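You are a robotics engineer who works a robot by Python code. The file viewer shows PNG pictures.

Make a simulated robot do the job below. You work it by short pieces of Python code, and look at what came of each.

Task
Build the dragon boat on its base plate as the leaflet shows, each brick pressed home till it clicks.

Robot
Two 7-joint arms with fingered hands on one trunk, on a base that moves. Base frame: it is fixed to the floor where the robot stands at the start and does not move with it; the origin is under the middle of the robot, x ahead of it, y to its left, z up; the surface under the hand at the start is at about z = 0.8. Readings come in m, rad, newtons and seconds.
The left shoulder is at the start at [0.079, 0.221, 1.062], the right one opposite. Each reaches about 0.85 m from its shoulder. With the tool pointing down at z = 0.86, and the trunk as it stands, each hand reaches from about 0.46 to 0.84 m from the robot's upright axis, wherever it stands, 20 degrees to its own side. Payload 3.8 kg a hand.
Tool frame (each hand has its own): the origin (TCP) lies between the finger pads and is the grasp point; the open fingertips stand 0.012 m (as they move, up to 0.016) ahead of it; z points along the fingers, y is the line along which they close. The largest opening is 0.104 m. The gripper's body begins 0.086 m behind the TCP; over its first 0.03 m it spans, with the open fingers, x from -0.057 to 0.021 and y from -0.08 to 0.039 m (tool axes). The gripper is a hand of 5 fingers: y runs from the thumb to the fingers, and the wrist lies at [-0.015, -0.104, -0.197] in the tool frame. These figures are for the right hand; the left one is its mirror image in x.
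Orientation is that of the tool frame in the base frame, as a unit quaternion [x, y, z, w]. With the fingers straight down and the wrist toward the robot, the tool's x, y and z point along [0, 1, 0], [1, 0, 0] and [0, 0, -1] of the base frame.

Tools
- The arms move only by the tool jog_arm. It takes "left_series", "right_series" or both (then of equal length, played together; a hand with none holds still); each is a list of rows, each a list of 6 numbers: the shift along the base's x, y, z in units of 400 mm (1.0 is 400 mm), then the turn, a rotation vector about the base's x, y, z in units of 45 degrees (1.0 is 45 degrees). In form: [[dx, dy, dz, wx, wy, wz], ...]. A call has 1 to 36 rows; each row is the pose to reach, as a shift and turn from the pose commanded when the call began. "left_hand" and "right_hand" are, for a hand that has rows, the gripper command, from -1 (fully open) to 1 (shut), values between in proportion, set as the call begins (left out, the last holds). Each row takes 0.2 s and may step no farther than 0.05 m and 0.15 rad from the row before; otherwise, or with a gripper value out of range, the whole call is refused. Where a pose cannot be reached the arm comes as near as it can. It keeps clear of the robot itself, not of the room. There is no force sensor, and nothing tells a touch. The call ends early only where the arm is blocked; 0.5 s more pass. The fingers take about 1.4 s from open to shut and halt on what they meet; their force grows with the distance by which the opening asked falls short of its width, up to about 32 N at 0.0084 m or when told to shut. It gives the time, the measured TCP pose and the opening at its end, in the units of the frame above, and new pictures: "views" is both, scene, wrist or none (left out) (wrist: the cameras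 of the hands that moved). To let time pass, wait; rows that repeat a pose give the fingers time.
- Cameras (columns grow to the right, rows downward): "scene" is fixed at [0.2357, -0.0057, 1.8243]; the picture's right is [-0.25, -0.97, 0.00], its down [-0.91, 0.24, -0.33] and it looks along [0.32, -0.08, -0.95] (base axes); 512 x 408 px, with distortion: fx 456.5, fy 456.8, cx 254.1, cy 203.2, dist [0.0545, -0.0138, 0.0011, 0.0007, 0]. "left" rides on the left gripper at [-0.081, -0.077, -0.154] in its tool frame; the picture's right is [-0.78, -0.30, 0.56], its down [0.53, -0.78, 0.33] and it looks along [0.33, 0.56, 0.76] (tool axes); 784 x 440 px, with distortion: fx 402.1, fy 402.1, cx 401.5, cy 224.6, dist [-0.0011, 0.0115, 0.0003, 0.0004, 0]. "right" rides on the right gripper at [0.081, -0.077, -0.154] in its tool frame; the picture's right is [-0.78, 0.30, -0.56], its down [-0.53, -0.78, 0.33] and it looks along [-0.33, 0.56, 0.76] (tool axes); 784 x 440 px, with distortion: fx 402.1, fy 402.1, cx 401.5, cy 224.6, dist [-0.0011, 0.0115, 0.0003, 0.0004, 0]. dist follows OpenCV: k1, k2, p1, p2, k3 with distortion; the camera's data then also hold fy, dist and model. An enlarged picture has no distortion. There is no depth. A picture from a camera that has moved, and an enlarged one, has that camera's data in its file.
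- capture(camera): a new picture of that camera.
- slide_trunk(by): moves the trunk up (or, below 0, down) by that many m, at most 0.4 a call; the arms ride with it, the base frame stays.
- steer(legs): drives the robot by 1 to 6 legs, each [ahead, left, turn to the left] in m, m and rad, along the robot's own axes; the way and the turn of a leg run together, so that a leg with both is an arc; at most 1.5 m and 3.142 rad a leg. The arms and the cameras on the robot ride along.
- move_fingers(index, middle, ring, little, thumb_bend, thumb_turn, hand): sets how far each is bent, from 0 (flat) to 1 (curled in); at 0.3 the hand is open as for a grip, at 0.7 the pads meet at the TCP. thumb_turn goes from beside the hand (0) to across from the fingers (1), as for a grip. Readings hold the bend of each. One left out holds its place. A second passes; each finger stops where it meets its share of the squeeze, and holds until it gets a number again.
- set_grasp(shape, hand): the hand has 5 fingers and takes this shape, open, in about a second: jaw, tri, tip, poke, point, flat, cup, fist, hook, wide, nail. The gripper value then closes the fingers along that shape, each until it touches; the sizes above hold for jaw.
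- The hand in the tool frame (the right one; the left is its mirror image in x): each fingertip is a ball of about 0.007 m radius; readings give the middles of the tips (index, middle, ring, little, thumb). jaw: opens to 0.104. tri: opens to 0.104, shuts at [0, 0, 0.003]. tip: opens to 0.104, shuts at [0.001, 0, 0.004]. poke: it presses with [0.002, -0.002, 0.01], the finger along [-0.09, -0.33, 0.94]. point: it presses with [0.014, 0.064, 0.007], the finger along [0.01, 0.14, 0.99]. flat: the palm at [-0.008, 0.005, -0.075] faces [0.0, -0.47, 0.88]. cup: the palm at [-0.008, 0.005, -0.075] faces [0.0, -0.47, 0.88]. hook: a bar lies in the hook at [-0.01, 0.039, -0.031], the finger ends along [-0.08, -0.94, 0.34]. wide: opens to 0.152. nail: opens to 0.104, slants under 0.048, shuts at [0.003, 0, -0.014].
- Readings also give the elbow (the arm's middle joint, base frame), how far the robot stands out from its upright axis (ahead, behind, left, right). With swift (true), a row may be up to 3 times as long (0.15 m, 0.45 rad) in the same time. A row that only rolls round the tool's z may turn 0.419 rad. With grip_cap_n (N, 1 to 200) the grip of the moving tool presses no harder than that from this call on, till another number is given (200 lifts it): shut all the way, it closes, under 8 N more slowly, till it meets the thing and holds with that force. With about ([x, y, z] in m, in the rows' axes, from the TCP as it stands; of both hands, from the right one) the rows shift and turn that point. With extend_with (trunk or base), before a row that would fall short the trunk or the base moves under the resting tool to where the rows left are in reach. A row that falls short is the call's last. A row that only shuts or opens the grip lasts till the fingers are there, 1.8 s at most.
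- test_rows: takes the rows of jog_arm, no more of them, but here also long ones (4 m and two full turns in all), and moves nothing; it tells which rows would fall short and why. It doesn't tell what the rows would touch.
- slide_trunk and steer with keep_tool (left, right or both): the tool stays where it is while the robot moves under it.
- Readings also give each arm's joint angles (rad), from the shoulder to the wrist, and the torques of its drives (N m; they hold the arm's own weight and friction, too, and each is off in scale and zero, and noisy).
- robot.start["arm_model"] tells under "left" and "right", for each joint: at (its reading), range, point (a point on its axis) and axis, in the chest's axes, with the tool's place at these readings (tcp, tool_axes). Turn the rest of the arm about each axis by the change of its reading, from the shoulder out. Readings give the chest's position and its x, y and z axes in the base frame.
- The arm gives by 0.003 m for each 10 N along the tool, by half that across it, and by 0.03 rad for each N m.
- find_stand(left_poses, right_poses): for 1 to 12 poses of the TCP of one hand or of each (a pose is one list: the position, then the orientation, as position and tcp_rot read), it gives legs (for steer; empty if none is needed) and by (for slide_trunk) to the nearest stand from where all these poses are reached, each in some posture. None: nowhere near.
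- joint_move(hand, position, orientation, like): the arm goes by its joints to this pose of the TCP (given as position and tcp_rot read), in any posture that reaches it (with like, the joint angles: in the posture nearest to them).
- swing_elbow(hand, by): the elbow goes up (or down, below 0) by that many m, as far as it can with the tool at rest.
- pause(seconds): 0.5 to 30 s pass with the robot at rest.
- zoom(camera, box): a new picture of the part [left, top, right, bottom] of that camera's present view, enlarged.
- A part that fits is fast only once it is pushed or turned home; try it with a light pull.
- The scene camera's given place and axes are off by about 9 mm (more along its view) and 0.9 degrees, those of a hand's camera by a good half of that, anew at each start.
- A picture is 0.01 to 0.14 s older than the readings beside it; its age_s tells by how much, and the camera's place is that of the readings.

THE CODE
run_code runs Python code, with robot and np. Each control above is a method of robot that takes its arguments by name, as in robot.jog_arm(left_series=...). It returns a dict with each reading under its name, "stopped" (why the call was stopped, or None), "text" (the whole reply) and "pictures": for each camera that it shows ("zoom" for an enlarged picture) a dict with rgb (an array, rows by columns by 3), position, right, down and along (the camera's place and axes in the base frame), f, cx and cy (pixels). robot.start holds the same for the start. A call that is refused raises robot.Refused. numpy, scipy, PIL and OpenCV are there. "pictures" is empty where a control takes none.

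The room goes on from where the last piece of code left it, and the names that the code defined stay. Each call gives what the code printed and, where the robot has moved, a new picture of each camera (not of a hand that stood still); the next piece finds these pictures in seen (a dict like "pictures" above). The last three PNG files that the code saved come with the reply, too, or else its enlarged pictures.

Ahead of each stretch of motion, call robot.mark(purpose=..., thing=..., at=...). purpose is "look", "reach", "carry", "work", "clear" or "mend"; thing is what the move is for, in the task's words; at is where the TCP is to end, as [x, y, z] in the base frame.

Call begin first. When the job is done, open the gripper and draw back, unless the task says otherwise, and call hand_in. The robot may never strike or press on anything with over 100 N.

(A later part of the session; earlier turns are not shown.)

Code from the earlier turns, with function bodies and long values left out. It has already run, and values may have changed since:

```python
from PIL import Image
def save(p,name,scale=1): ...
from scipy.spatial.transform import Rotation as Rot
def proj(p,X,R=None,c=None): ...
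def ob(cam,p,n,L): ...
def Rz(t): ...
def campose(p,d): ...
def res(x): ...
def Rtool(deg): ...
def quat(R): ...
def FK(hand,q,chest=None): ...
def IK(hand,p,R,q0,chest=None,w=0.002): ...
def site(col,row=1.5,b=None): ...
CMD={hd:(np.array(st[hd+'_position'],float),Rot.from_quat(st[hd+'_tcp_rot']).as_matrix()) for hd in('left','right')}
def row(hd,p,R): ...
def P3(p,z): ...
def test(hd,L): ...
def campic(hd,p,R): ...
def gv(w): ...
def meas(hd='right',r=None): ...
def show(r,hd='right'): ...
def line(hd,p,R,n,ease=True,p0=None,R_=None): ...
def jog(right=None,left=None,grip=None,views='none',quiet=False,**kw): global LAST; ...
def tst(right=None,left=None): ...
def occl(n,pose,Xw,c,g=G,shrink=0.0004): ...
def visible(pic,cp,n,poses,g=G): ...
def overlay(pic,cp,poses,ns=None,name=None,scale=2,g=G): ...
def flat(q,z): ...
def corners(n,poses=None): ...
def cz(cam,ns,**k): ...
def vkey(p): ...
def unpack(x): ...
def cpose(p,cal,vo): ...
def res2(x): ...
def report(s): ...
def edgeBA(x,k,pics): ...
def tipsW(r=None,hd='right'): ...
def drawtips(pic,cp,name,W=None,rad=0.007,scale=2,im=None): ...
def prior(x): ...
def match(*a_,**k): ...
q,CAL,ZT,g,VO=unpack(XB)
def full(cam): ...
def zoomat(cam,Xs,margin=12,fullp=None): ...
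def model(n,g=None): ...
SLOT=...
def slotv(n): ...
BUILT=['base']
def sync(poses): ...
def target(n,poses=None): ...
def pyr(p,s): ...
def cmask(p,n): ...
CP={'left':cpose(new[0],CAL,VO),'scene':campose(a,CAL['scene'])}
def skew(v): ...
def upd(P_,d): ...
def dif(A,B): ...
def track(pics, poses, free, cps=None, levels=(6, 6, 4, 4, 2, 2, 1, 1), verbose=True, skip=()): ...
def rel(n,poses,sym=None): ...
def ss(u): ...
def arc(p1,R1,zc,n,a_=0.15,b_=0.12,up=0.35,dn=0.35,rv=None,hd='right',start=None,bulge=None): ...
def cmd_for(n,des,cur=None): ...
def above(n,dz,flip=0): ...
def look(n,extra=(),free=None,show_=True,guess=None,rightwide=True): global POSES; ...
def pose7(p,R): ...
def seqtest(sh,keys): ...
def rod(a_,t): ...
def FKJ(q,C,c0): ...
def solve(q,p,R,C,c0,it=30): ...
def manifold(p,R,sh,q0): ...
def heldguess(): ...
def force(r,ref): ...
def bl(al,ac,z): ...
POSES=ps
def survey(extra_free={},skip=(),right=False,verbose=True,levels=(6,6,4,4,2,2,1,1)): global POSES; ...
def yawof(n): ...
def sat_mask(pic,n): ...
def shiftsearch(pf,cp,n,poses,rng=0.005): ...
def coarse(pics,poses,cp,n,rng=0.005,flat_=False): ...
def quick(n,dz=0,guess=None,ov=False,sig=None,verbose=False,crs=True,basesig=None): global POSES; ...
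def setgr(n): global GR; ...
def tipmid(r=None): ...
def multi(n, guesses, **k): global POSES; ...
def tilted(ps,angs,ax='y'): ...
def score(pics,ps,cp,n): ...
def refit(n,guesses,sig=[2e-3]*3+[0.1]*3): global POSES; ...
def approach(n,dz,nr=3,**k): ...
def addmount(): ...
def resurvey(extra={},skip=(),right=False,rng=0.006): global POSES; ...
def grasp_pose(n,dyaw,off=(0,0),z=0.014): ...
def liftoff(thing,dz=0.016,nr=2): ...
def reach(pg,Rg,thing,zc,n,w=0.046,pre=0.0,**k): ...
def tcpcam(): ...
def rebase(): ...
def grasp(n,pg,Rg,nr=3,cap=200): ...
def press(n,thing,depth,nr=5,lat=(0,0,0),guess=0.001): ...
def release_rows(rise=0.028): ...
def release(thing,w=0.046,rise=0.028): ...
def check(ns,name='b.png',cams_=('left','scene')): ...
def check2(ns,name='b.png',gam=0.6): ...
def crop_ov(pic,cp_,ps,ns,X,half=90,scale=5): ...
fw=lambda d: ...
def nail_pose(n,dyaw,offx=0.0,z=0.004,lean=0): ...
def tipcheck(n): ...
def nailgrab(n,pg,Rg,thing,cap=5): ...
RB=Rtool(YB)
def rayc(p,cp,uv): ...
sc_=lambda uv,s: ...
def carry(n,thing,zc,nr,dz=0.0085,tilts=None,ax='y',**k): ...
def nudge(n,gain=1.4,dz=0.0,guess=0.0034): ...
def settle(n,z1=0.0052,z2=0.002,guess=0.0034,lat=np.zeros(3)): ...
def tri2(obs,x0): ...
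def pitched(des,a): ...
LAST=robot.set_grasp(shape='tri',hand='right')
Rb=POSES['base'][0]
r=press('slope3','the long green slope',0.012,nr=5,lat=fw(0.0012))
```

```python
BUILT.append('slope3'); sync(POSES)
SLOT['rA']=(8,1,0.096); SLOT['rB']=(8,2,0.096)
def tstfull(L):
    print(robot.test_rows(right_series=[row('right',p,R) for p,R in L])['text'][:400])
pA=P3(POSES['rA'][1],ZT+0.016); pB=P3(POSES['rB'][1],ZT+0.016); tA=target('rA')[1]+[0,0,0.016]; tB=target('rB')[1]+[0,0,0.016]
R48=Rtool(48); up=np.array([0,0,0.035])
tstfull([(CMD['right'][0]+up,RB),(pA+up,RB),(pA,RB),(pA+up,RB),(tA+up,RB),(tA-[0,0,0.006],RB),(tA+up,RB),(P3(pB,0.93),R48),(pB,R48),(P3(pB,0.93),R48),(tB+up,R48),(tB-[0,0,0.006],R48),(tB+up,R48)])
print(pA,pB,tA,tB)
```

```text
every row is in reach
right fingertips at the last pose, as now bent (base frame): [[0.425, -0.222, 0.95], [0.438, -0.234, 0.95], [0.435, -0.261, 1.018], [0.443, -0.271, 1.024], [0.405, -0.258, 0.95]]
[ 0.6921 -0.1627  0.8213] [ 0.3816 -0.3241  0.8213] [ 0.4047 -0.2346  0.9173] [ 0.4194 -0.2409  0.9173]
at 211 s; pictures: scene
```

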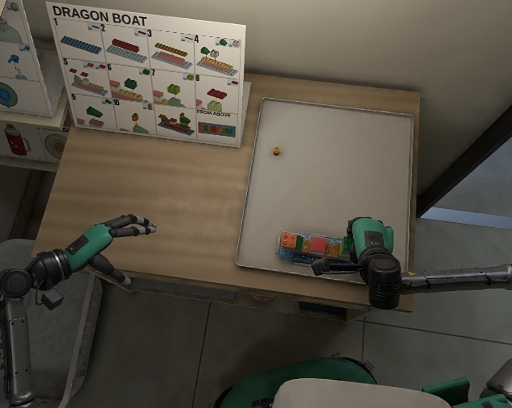

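```python
r=release('long green slope',0.046,0.036)
YB=yawof('base')+90; RB=Rtool(YB); print(YB)
POSES['rA']=(Rz(np.radians(YB-90)),POSES['rA'][1])
pg,Rg=grasp_pose('rA',90,off=(0,-0.0008),z=0.016)
r=reach(pg,Rg,'round brick',0.93,14,w=0.028,pre=0.016,a_=0.0,b_=0.22,up=0.2,dn=0.7); REF=r
RS=[2e-3,2e-3,2e-5,1e-4,1e-4,1e-4]
quick('rA',guess=POSES['rA'],crs=False,sig=RS); R,t=POSES['rA']; pt_,Rt_=tcpcam()
print('tcp by camera',pt_,'minus cmd',((pt_-CMD['right'][0])*1e3).round(1)); print('tips in part frame mm\n',(((np.array(LAST['right_fingertips'])@Rt_.T+pt_)-t)@R*1e3).round(1)); print(score(LP[:2],POSES,CP,'rA'))
```

```text
-23.32651859239354
every row is in reach
t 216.0 stopped None pos [ 0.6906 -0.1635  0.8378] err mm [-0.7 -1.2  0.5] rot err deg [-0.22 -0.28  0.33] gap 0.027
   q [1.826, 0.251, -1.686, 1.051, 1.004, -1.274, 1.325] tau [15.03, -0.05, 6.98, -1.17, -1.19, 0.23, -0.04] chest [0.008, -0.0841, 1.0738]
   tips [[0.009, 0.0206, 0.004], [-0.0089, 0.0211, 0.0038], [-0.0247, -0.0067, -0.0561], [-0.038, -0.0086, -0.0617], [-0.0001, -0.0219, 0.0029]] bend [0.59, 0.59, 0.95, 0.96, 0.59, 1.0]
base [ 0.4273 -0.2009  0.8053] -112.92 | rA [ 0.6921 -0.1632  0.8053] [-113.33   -0.      0.  ]
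rA vs slot (along,across,up) mm [-177.83  237.24  -96.  ] roll,pitch,yaw deg [ 0.   -0.   -0.41]
tcp by camera [ 0.6908 -0.1643  0.8388] minus cmd [-0.6 -2.   1.5]
tips in part frame mm
 [[ -7.5  19.8  29.6]
 [ 10.4  20.4  29.8]
 [ 26.2  -7.6  89.7]
 [ 39.5  -9.4  95.3]
 [  1.8 -22.7  30.6]]
(82, 123)
at 216 s; pictures: scene, right, a.png
```

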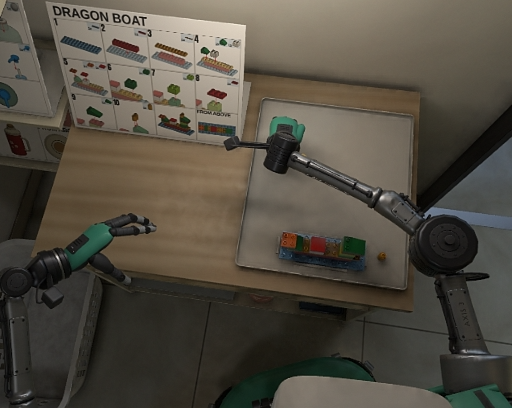

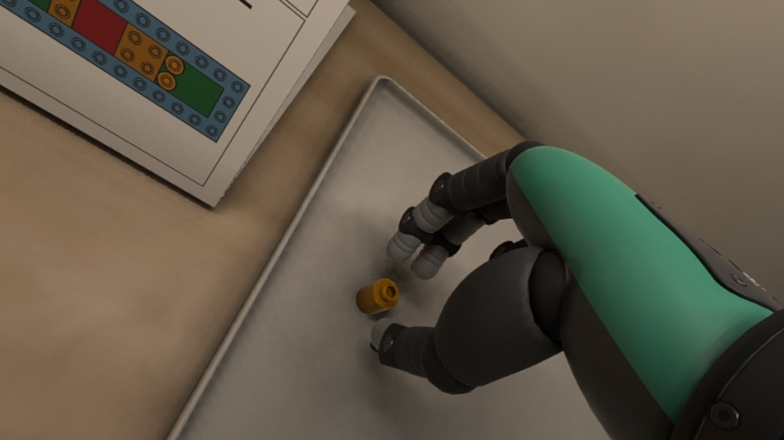

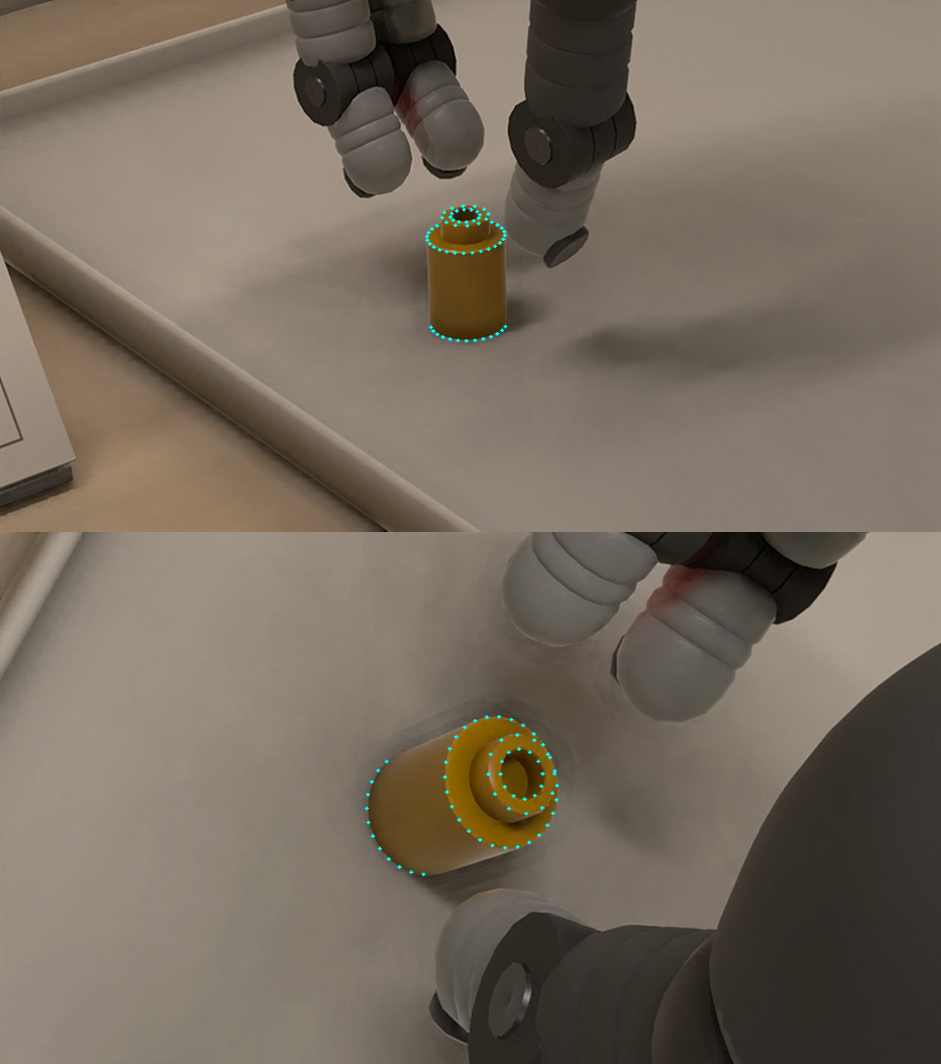

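```python
def rtips(n):
    R,t=POSES[n]; pt_,Rt_=tcpcam(); print('tips in part frame mm\n',(((np.array(LAST['right_fingertips'])[[0,1,4]]@Rt_.T+pt_)-t)@R*1e3).round(1)); print(score(LP[:2],POSES,CP,n))
pg,Rg=grasp_pose('rA',90,off=(-0.0012,-0.0008),z=0.015)
r=jog(line('right',pg,Rg,3))
quick('rA',guess=POSES['rA'],crs=False,sig=RS); rtips('rA')
```

```text
t 217.1 stopped None pos [ 0.6917 -0.1628  0.8195] err mm [-0.1 -1.  -0.8] rot err deg [-0.07 -0.32  0.33] gap 0.027
   q [1.796, 0.241, -1.691, 1.033, 0.984, -1.251, 1.335] tau [15.06, 0.64, 6.85, -0.98, -1.19, 0.11, -0.06] chest [0.0081, -0.084, 1.0738]
   tips [[0.009, 0.0206, 0.004], [-0.0089, 0.0211, 0.0038], [-0.0247, -0.0067, -0.0561], [-0.038, -0.0086, -0.0617], [-0.0001, -0.0219, 0.0029]] bend [0.59, 0.59, 0.95, 0.96, 0.59, 1.0]
base [ 0.4274 -0.2008  0.8053] -112.92 | rA [ 0.6923 -0.1631  0.8053] [-113.33   -0.      0.  ]
rA vs slot (along,across,up) mm [-177.93  237.36  -95.99] roll,pitch,yaw deg [ 0.   -0.   -0.41]
tips in part frame mm
 [[ -9.9  20.8  12.6]
 [  8.   21.3  12.8]
 [ -0.7 -21.7  13.5]]
(57, 110)
at 217 s; pictures: scene, right, a.png
```

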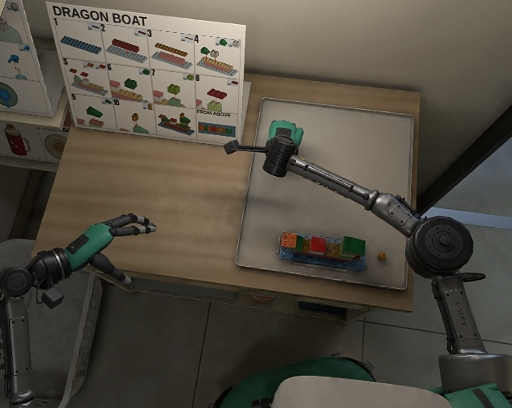

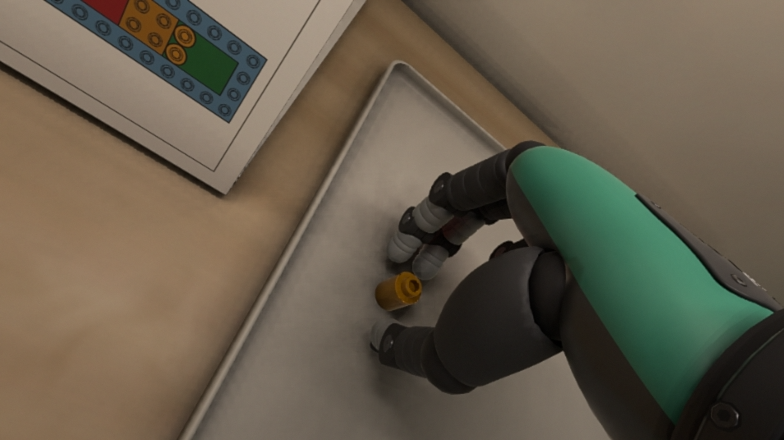

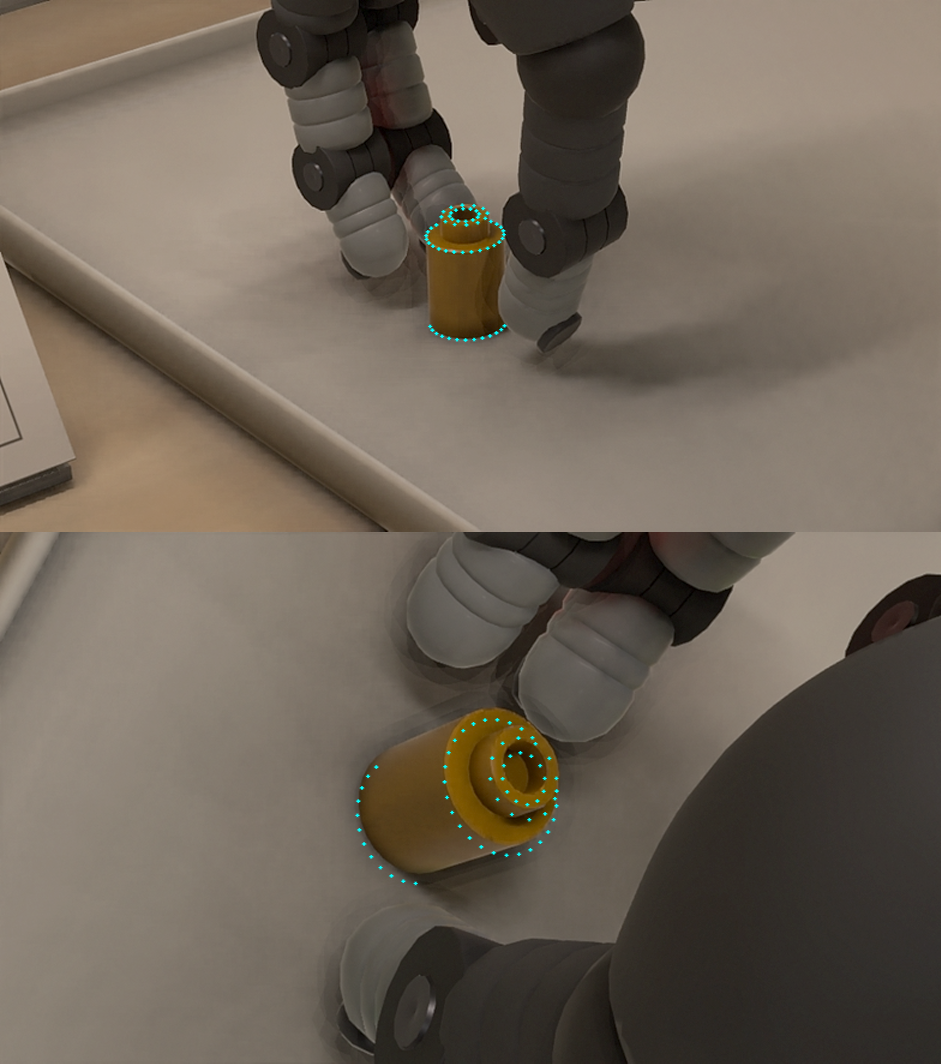

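```python
r=jog([(pg,Rg)],grip=1.0,grip_cap_n=7.5)
RS3=[2e-3,2e-3,1e-3,0.1,0.1,1e-4]
quick('rA',guess=POSES['rA'],sig=RS3); rtips('rA')
```

```text
t 218.8 stopped None pos [ 0.6916 -0.1632  0.8195] err mm [-0.2 -1.4 -0.8] rot err deg [-0.13 -0.22  0.23] gap 0.0092
   q [1.796, 0.241, -1.691, 1.033, 0.983, -1.251, 1.337] tau [15.29, -0.1, 7.04, -1.03, -1.07, 0.2, -0.09] chest [0.0081, -0.084, 1.0738]
   tips [[0.0087, 0.0095, 0.0042], [-0.0093, 0.0104, 0.005], [-0.025, -0.0064, -0.06], [-0.0355, -0.008, -0.0663], [0.0001, -0.0126, 0.0014]] bend [0.68, 0.67, 0.98, 0.99, 0.66, 1.0]
base [ 0.4276 -0.2005  0.8053] -112.89 | rA [ 0.6926 -0.1647  0.8051] [-113.32   -0.18   -2.73]
rA vs slot (along,across,up) mm [-176.09  238.22  -96.19] roll,pitch,yaw deg [-2.73 -0.17 -0.44]
tips in part frame mm
 [[ -9.9   8.2  12.7]
 [  8.1   9.2  11.9]
 [ -1.2 -14.   14.3]]
(67, 99)
at 219 s; pictures: scene, right, a.png
```

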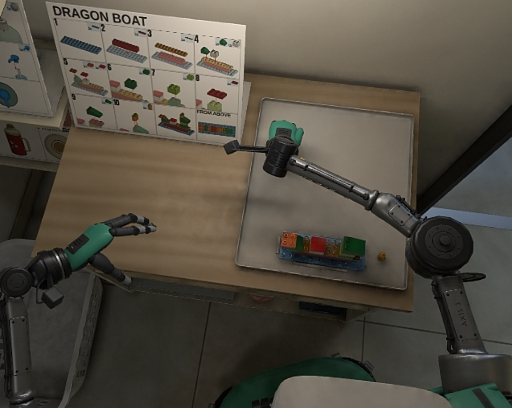

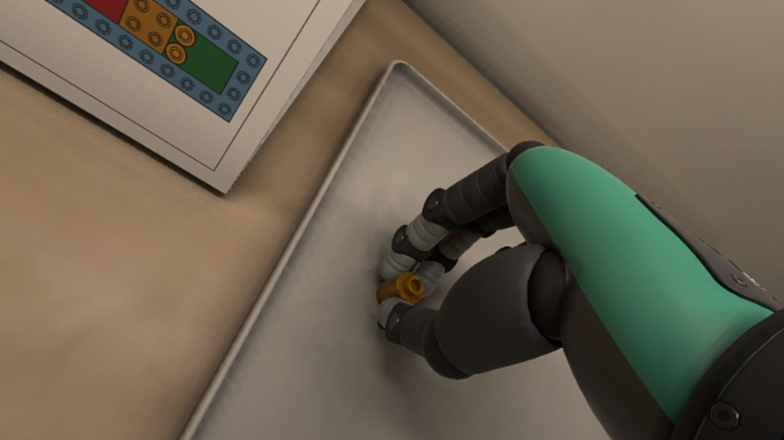

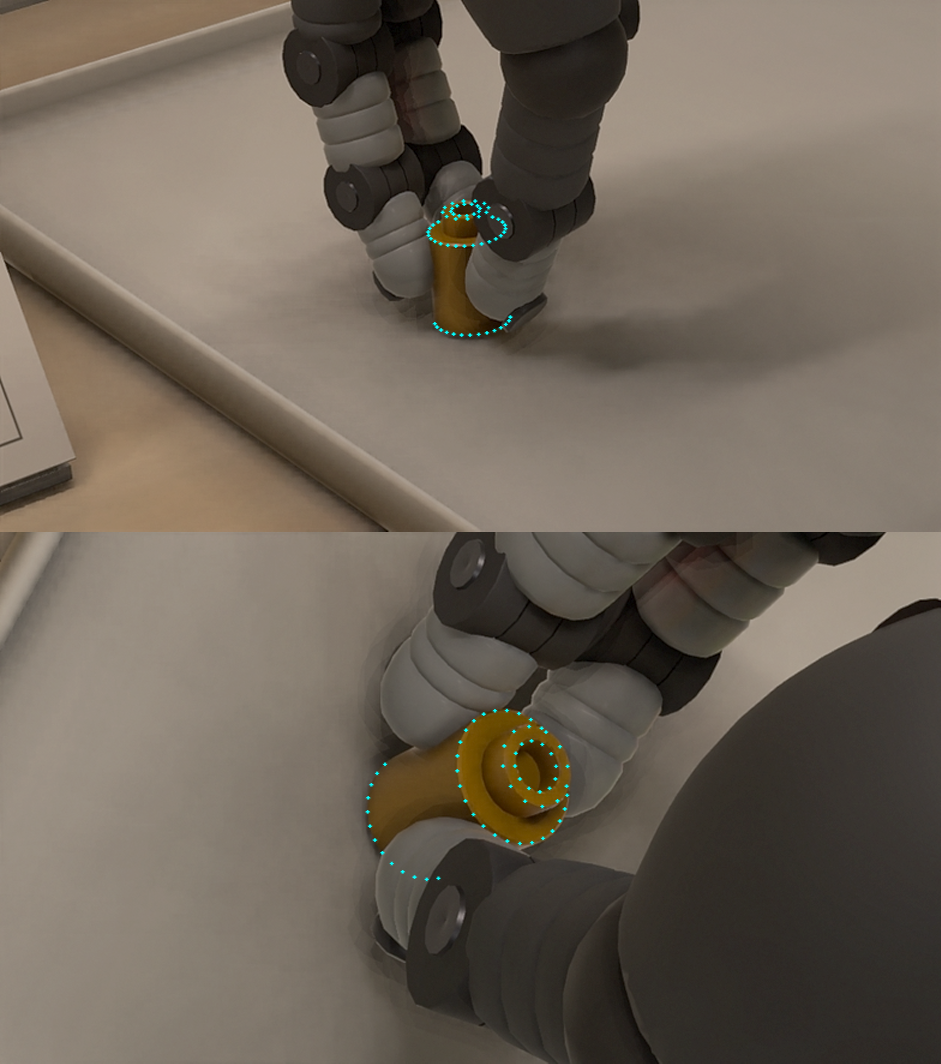

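```python
n='rA'
des=above(n,0.009); p1,R1=cmd_for(n,des)
L=arc(p1,R1,0.938,16,a_=0.1,b_=0.14,up=0.65,dn=0.22)
# start with a straight, gentle lift
for k,dz_ in enumerate((0.004,0.014)): L[k]=(P3(L[k][0],CMD['right'][0][2]+dz_),L[k][1])
print(np.array([l[0] for l in L]).round(3))
assert tst(L+[(p1-[0,0,0.015],R1)])
robot.mark(purpose='carry',thing='round brick',at=list(map(float,p1)))
r=jog(L); REF=r
RS4=[2e-3,2e-3,2e-3,0.15,0.15,1e-4]
quick(n,guess=des,sig=RS4); addmount(); rtips(n)
```

```text
[[ 0.692 -0.162  0.824]
 [ 0.687 -0.163  0.834]
 [ 0.672 -0.167  0.854]
 [ 0.651 -0.171  0.871]
 [ 0.627 -0.177  0.887]
 [ 0.598 -0.184  0.903]
 [ 0.568 -0.191  0.916]
 [ 0.538 -0.199  0.927]
 [ 0.507 -0.206  0.934]
 [ 0.478 -0.213  0.938]
 [ 0.452 -0.219  0.938]
 [ 0.43  -0.225  0.938]
 [ 0.412 -0.229  0.937]
 [ 0.403 -0.231  0.933]
 [ 0.403 -0.231  0.928]
 [ 0.403 -0.231  0.925]]
every row is in reach
t 222.5 stopped None pos [ 0.4028 -0.2329  0.9276] err mm [-0.4 -1.8  2.2] rot err deg [ 0.18 -0.08  0.37] gap 0.0085
   q [2.012, 0.962, -1.569, 2.44, 1.101, -1.773, 1.799] tau [8.06, -1.21, 6.75, -2.13, -1.15, 0.0, -0.1] chest [0.0065, -0.0837, 1.0773]
   tips [[0.0087, 0.0095, 0.0042], [-0.0093, 0.0104, 0.005], [-0.0258, -0.004, -0.0661], [-0.0369, -0.0053, -0.0704], [0.0001, -0.0126, 0.0014]] bend [0.68, 0.67, 1.0, 1.0, 0.66, 1.0]
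base [ 0.428  -0.201   0.8053] -112.91 | rA [ 0.4037 -0.2322  0.9119] [-112.89    0.24    0.19]
rA vs slot (along,across,up) mm [-1.78 -2.25 10.56] roll,pitch,yaw deg [0.19 0.24 0.02]
tips in part frame mm
 [[ -9.    9.4  11. ]
 [  9.   10.4  10.2]
 [ -0.3 -12.8  12.8]]
(75, 112)
at 222 s; pictures: scene, right, a.png
```

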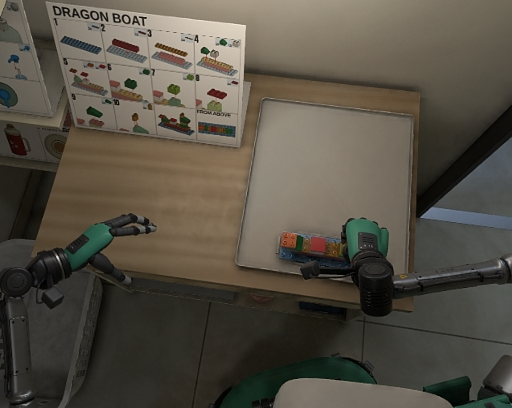

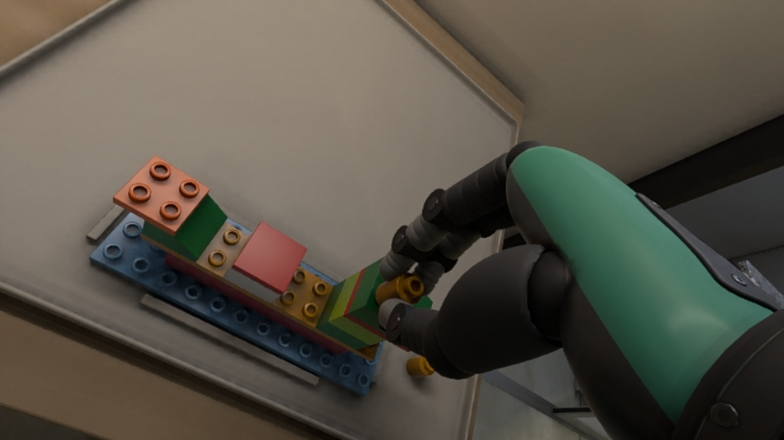

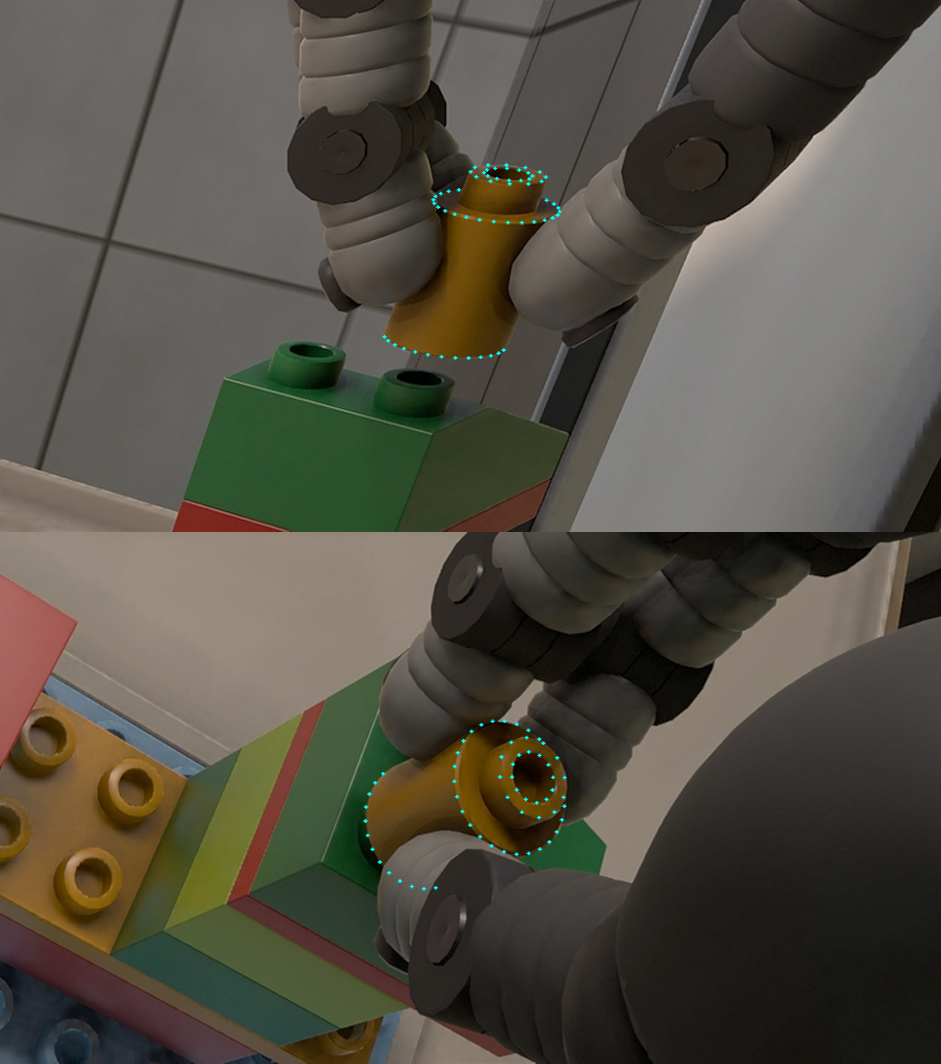

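```python
Rb=POSES['base'][0]
def rmove(n,zs,lat=np.zeros(3),guess=None):
    R,t=POSES[n]; tt=target(n)[1]; D=Rot.align_vectors([[0,0,1]],[R[:,2]])[0].as_matrix(); Rn=D@R
    L=[cmd_for(n,(Rn,tt+[0,0,z]+lat)) for z in zs]
    r=jog(L); force(r,REF); quick(n,guess=(Rn,tt+[0,0,guess if guess is not None else zs[-1]]),sig=RS4); rtips(n); return r
r=rmove('rA',(0.0078,0.0055),lat=Rb@[-0.0003,-0.0006,0]); REF=r
```

```text
t 223.3 stopped None pos [ 0.4041 -0.2338  0.9208] err mm [-0.1 -0.7  0.4] rot err deg [-0.18  0.01  0.29] gap 0.0085
   q [2.004, 0.962, -1.581, 2.44, 1.086, -1.773, 1.798] tau [8.04, -1.45, 6.74, -2.14, -1.28, -0.1, -0.08] chest [0.0066, -0.0836, 1.0773]
   tips [[0.0087, 0.0095, 0.0042], [-0.0093, 0.0104, 0.005], [-0.0258, -0.004, -0.0661], [-0.0369, -0.0053, -0.0704], [0.0001, -0.0126, 0.0014]] bend [0.68, 0.67, 1.0, 1.0, 0.66, 1.0]
force by hand N [ 0.3 -0.3  0.1]
base [ 0.4275 -0.201   0.8053] -112.91 | rA [ 0.4041 -0.2342  0.9066] [-112.89   -0.57    0.21]
rA vs slot (along,across,up) mm [-0.35 -0.64  5.31] roll,pitch,yaw deg [ 0.21 -0.57  0.03]
tips in part frame mm
 [[ -9.1   9.2  11.2]
 [  8.9  10.2  10.3]
 [ -0.3 -13.   12.9]]
(78, 112)
at 223 s; pictures: scene, right, a.png
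```

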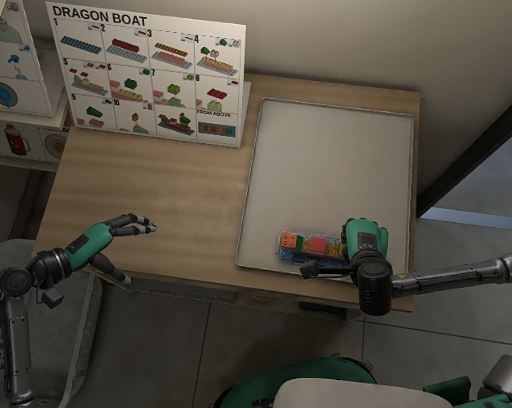

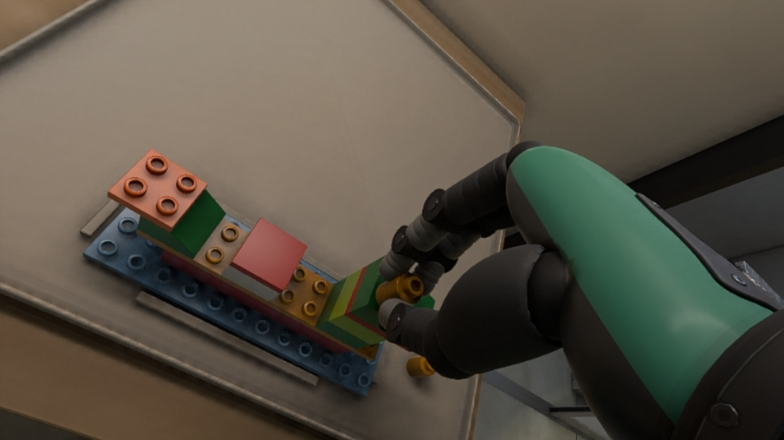

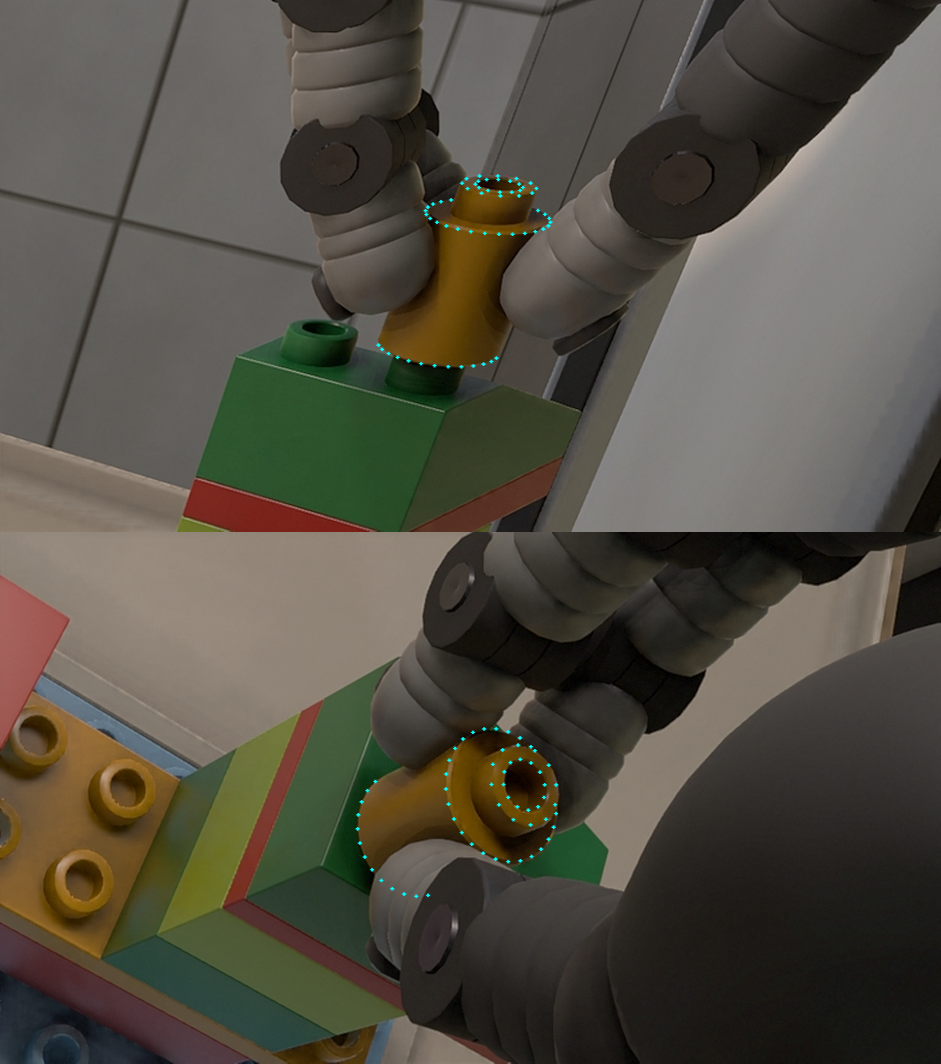

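```python
r=rmove('rA',(0.0047,0.0018),guess=0.0032)
```

```text
t 224.2 stopped None pos [ 0.4039 -0.2337  0.9189] err mm [-0.7  0.1  2. ] rot err deg [-0.15 -0.09  0.3 ] gap 0.0084
   q [1.997, 0.972, -1.583, 2.443, 1.075, -1.761, 1.798] tau [7.84, -1.21, 6.39, -1.71, -0.84, -0.12, -0.07] chest [0.0065, -0.0836, 1.0773]
   tips [[0.0084, 0.0085, 0.0031], [-0.0092, 0.0102, 0.0031], [-0.0258, -0.004, -0.0661], [-0.0368, -0.0053, -0.0705], [-0.0011, -0.0128, 0.0028]] bend [0.7, 0.68, 1.0, 1.0, 0.66, 1.0]
force by hand N [-1.7  0.  -0.5]
base [ 0.4267 -0.2007  0.8053] -112.46 | rA [ 0.4041 -0.2347  0.9046] [-112.87    1.6     1.58]
rA vs slot (along,across,up) mm [0.07 0.05 3.28] roll,pitch,yaw deg [ 1.59  1.6  -0.42]
tips in part frame mm
 [[ -9.    8.4  11.8]
 [  8.6  10.3  12.3]
 [  0.6 -12.8  11.9]]
(66, 110)
at 224 s; pictures: scene, a.png
```

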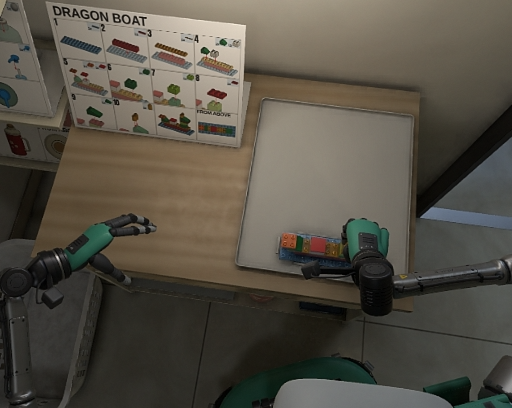

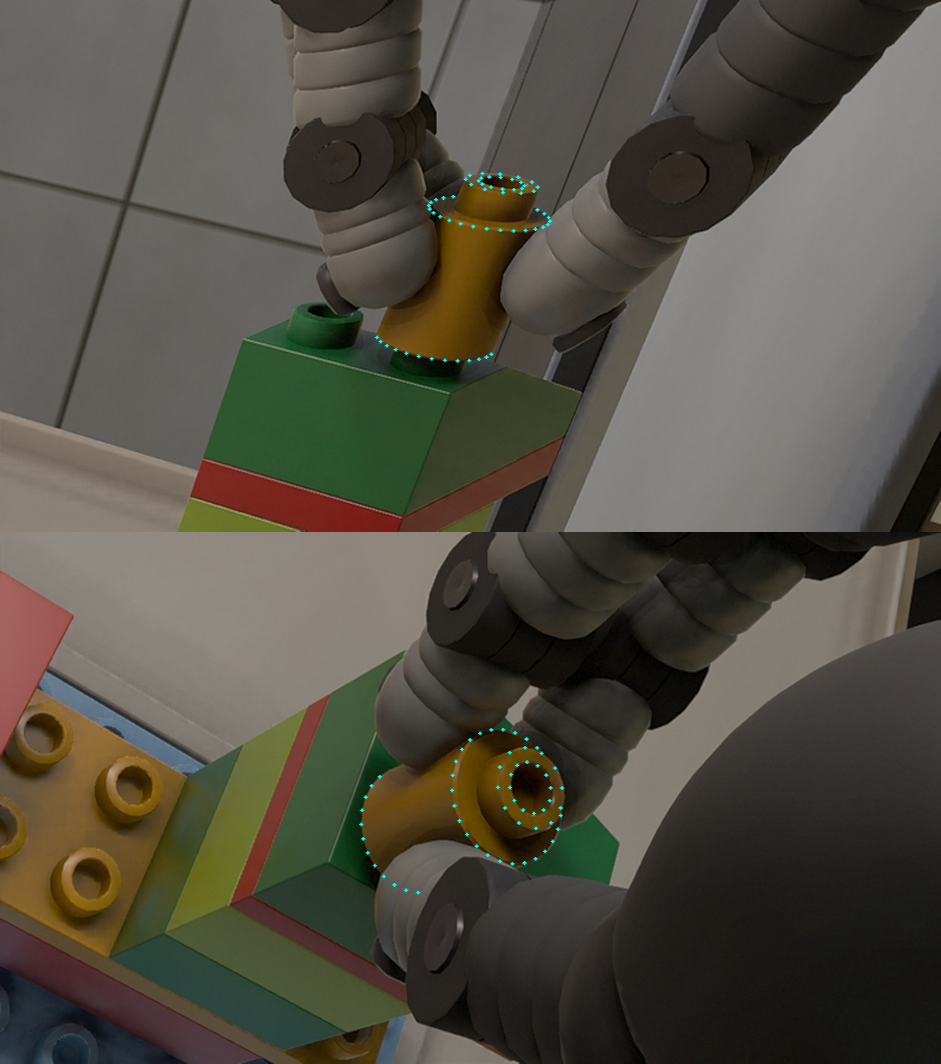

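```python
n='rA'; pc,Rc=CMD['right']; p1=pc+Rb@[-0.0003,0.0007,0]+[0,0,-0.0072]
robot.mark(purpose='work',thing='press the round brick home',at=list(map(float,p1+[0,0,0.005])))
r=jog(line('right',p1,Rc,3,ease=False)); force(r,REF); quick(n,guess=above(n,0.0005),sig=RS4); rtips(n)
```

```text
t 225.0 stopped None pos [ 0.4036 -0.2335  0.9143] err mm [-1.8  0.3  4.6] rot err deg [-0.12 -0.35  0.46] gap 0.0088
   q [1.986, 0.974, -1.592, 2.445, 1.058, -1.754, 1.799] tau [6.0, -0.23, 4.49, -1.33, -0.37, -0.15, -0.1] chest [0.0062, -0.0835, 1.0773]
   tips [[0.009, 0.0084, 0.004], [-0.0074, 0.0093, 0.003], [-0.0258, -0.004, -0.0661], [-0.0368, -0.0053, -0.0705], [-0.0011, -0.0128, 0.0028]] bend [0.7, 0.68, 1.0, 1.0, 0.66, 1.0]
force by hand N [-1.3 -0.7 -5.8]
base [ 0.4275 -0.201   0.8053] -112.46 | rA [ 0.4049 -0.235   0.901 ] [-112.47   -0.54    0.44]
rA vs slot (along,across,up) mm [ 0.05  0.08 -0.26] roll,pitch,yaw deg [ 0.44 -0.55 -0.  ]
tips in part frame mm
 [[ -9.6   8.9  10.4]
 [  6.9   9.8  11.1]
 [  0.5 -12.3  10.6]]
(70, 111)
at 225 s; pictures: scene, right, a.png
```

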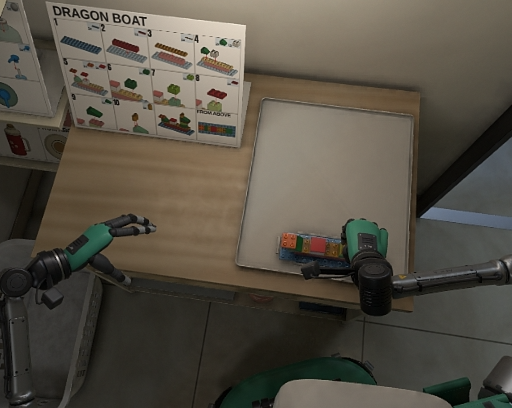

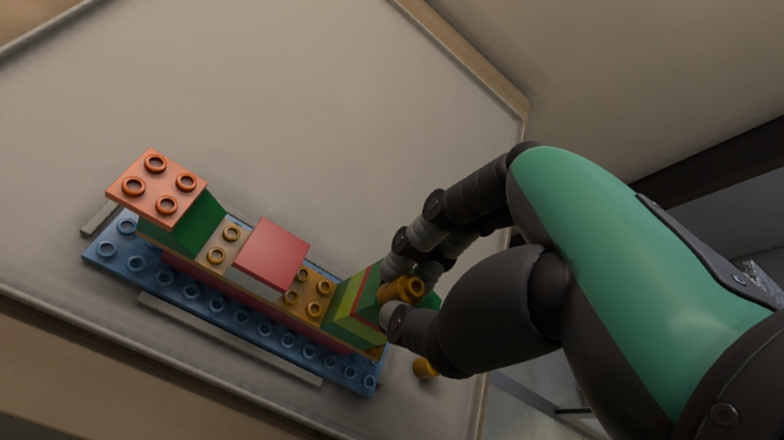

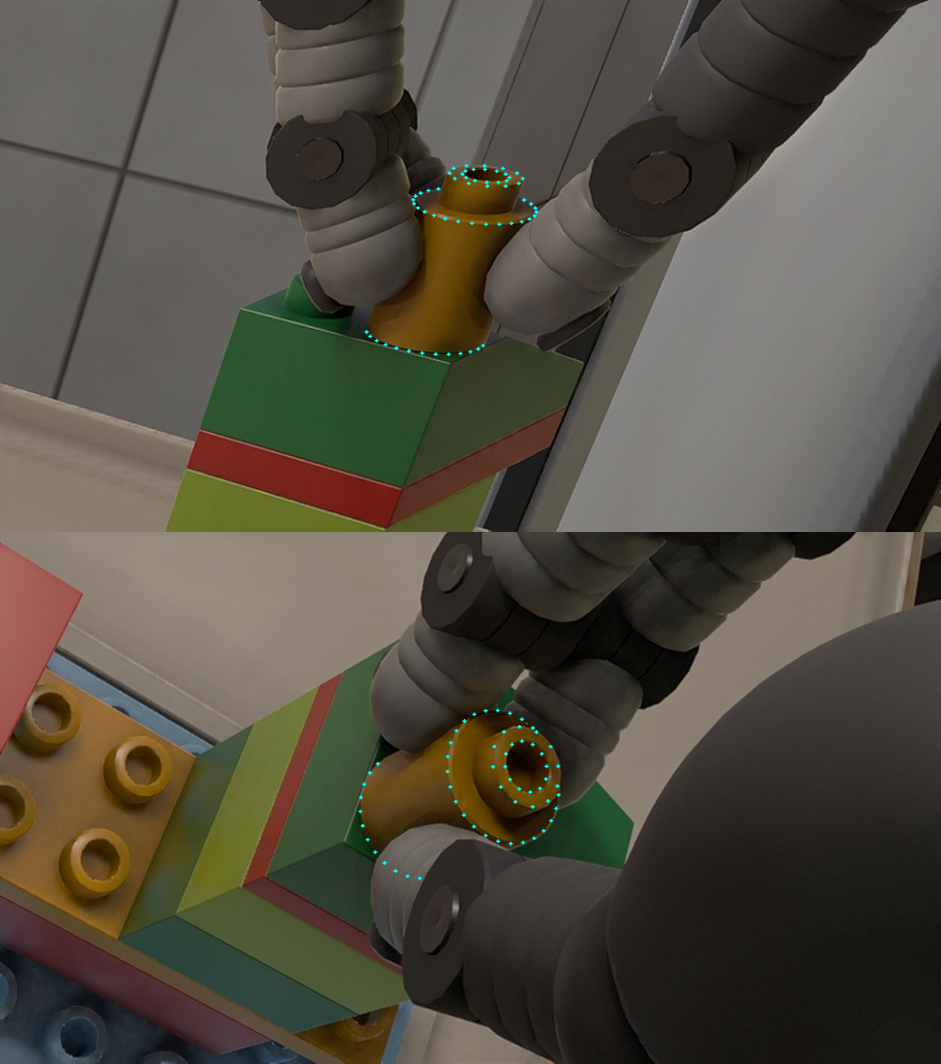

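```python
BUILT.append('rA'); sync(POSES)
pc,Rc=CMD['right']; pB=P3(POSES['rB'][1],ZT+0.015)
for ps_ in(-5,0,5,10,15,20,25):
    R_=Rtool(ps_); print(ps_,robot.test_rows(right_series=[row('right',p,R) for p,R in [(P3(pc,0.945),Rc),(P3(pB,0.93),R_),(P3(pB,0.88),R_),(pB,R_)]])['text'][:330].replace('\n',' | '))
print(robot.start['arm_model']['right'])
```

```text
-5 right hand would fall short: row 2, 3, 4 (row 2: joint 4 at its end (1 is at the shoulder); short by 0.05 m and 0.157 rad; the last pose is in reach with the trunk moved by 0.05 m; with extend_with the robot looks for a place from which the rows are in reach) | right fingertips at the last pose, as now bent (base frame): [[0.39, -
0 right hand would fall short: row 2, 3, 4 (row 2: joint 4 at its end (1 is at the shoulder); short by 0.052 m and 0.227 rad; the last pose is in reach with the trunk moved by 0.05 m; with extend_with the robot looks for a place from which the rows are in reach) | right fingertips at the last pose, as now bent (base frame): [[0.389,
5 right hand would fall short: row 2, 3, 4 (row 2: joint 4 at its end (1 is at the shoulder); short by 0.054 m and 0.279 rad; the last pose is in reach with the trunk moved by 0.05 m; with extend_with the robot looks for a place from which the rows are in reach) | right fingertips at the last pose, as now bent (base frame): [[0.389,
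10 right hand would fall short: row 2, 3, 4 (row 2: joint 4 at its end (1 is at the shoulder); short by 0.055 m and 0.314 rad; the last pose is in reach with the trunk moved by 0.05 m; with extend_with the robot looks for a place from which the rows are in reach) | right fingertips at the last pose, as now bent (base frame): [[0.388,
15 right hand would fall short: row 2, 3, 4 (row 2: joint 4 at its end (1 is at the shoulder); short by 0.057 m and 0.401 rad; the last pose is in reach with the trunk moved by 0.05 m; with extend_with the robot looks for a place from which the rows are in reach) | right fingertips at the last pose, as now bent (base frame): [[0.387,
20 right hand would fall short: row 2 (row 2: joint 4 at its end (1 is at the shoulder); short by 0.057 m and 0.454 rad; another posture of the arm reaches the last pose; with extend_with the robot looks for a place from which the rows are in reach) | right fingertips at the last pose, as now bent (base frame): [[0.386, -0.313, 0.817
25 every row is in reach | right fingertips at the last pose, as now bent (base frame): [[0.385, -0.313, 0.817], [0.394, -0.328, 0.818], [0.388, -0.349, 0.887], [0.393, -0.36, 0.891], [0.37, -0.331, 0.818]]
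{'at': [0.32009, 1.4104, 0.6463, 2.07066, 1.48545, -1.69594, 0.40177], 'range': [[-1.15192, 2.96706], [-0.40143, 2.56563], [-2.56563, 2.56563], [0.03491, 2.51327], [-2.86234, 2.86234], [-2.00713, 2.00713], [-3.00197, 3.00197]], 'point': [[0.0396, -0.152, 0.0002], [0.0396, -0.221, 0.0002], [0.044, -0.3075, -0.0131], [0.0712, -0.5121, -0.0199], [0.1306, -0.4983, 0.0705], [0.2369, -0.4116, 0.2464], [0.2797, -0.4116, 0.2118]], 'axis': [[0.0, -1.0, 0.0001], [-0.9491, 0.0, -0.315], [0.0503, -0.9872, -0.1516], [-0.8198, -0.1275, 0.5582], [0.4765, 0.3888, 0.7886], [0.2465, -0.92, 0.3046], [0.7779, 0.0003, -0.6284]], 'slides': [False, False, False, False, False, False, False], 'tcp': [0.3861, -0.3965, 0.0804], 'tool_axes': [[-0.0008, 1.0, -0.0005], [0.97, 0.0009, 0.243], [0.243, -0.0003, -0.97]]}
at 225 s; pictures: scene
```

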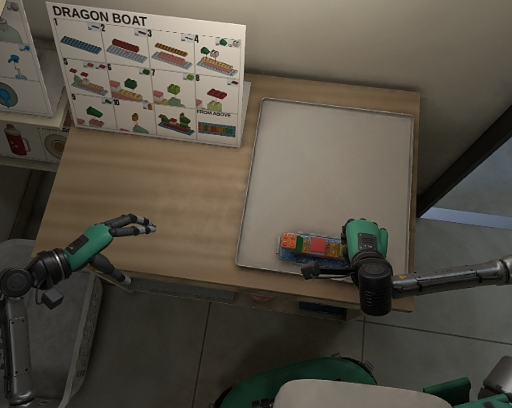

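```python
pt_,Rt_=tcpcam()
Bx=np.array([[x,y,z] for x in(-0.03,0.02) for y in(-0.05,0.06) for z in(-0.11,0.01)])@Rt_.T+pt_
pl=zoomat('left',Bx,margin=3)
im=pl['rgb'].copy(); im=(255*(im/255.)**0.6).astype(np.uint8); im=np.array(Image.fromarray(im).resize((im.shape[1]*2,im.shape[0]*2),Image.LANCZOS))
import cv2
for y in np.arange(0.02,0.061,0.01):
    X=np.array([[0.018,y,z] for z in(-0.11,0.0)])@Rt_.T+pt_; uv=(proj(pl,X,*CP['left'])*2).astype(int); cv2.line(im,tuple(uv[0]),tuple(uv[1]),(0,255,255),1); cv2.putText(im,'%d'%round(y*1e3),tuple(uv[1]),0,0.45,(255,255,0))
for z in np.arange(-0.10,0.001,0.02):
    X=np.array([[0.018,y,z] for y in(0.02,0.06)])@Rt_.T+pt_; uv=(proj(pl,X,*CP['left'])*2).astype(int); cv2.line(im,tuple(uv[0]),tuple(uv[1]),(0,255,255),1); cv2.putText(im,'%d'%round(z*1e3),tuple(uv[1]-[35,0]),0,0.45,(255,255,0))
save(im,'b.png')
```

```text
at 225 s; pictures: b.png
```

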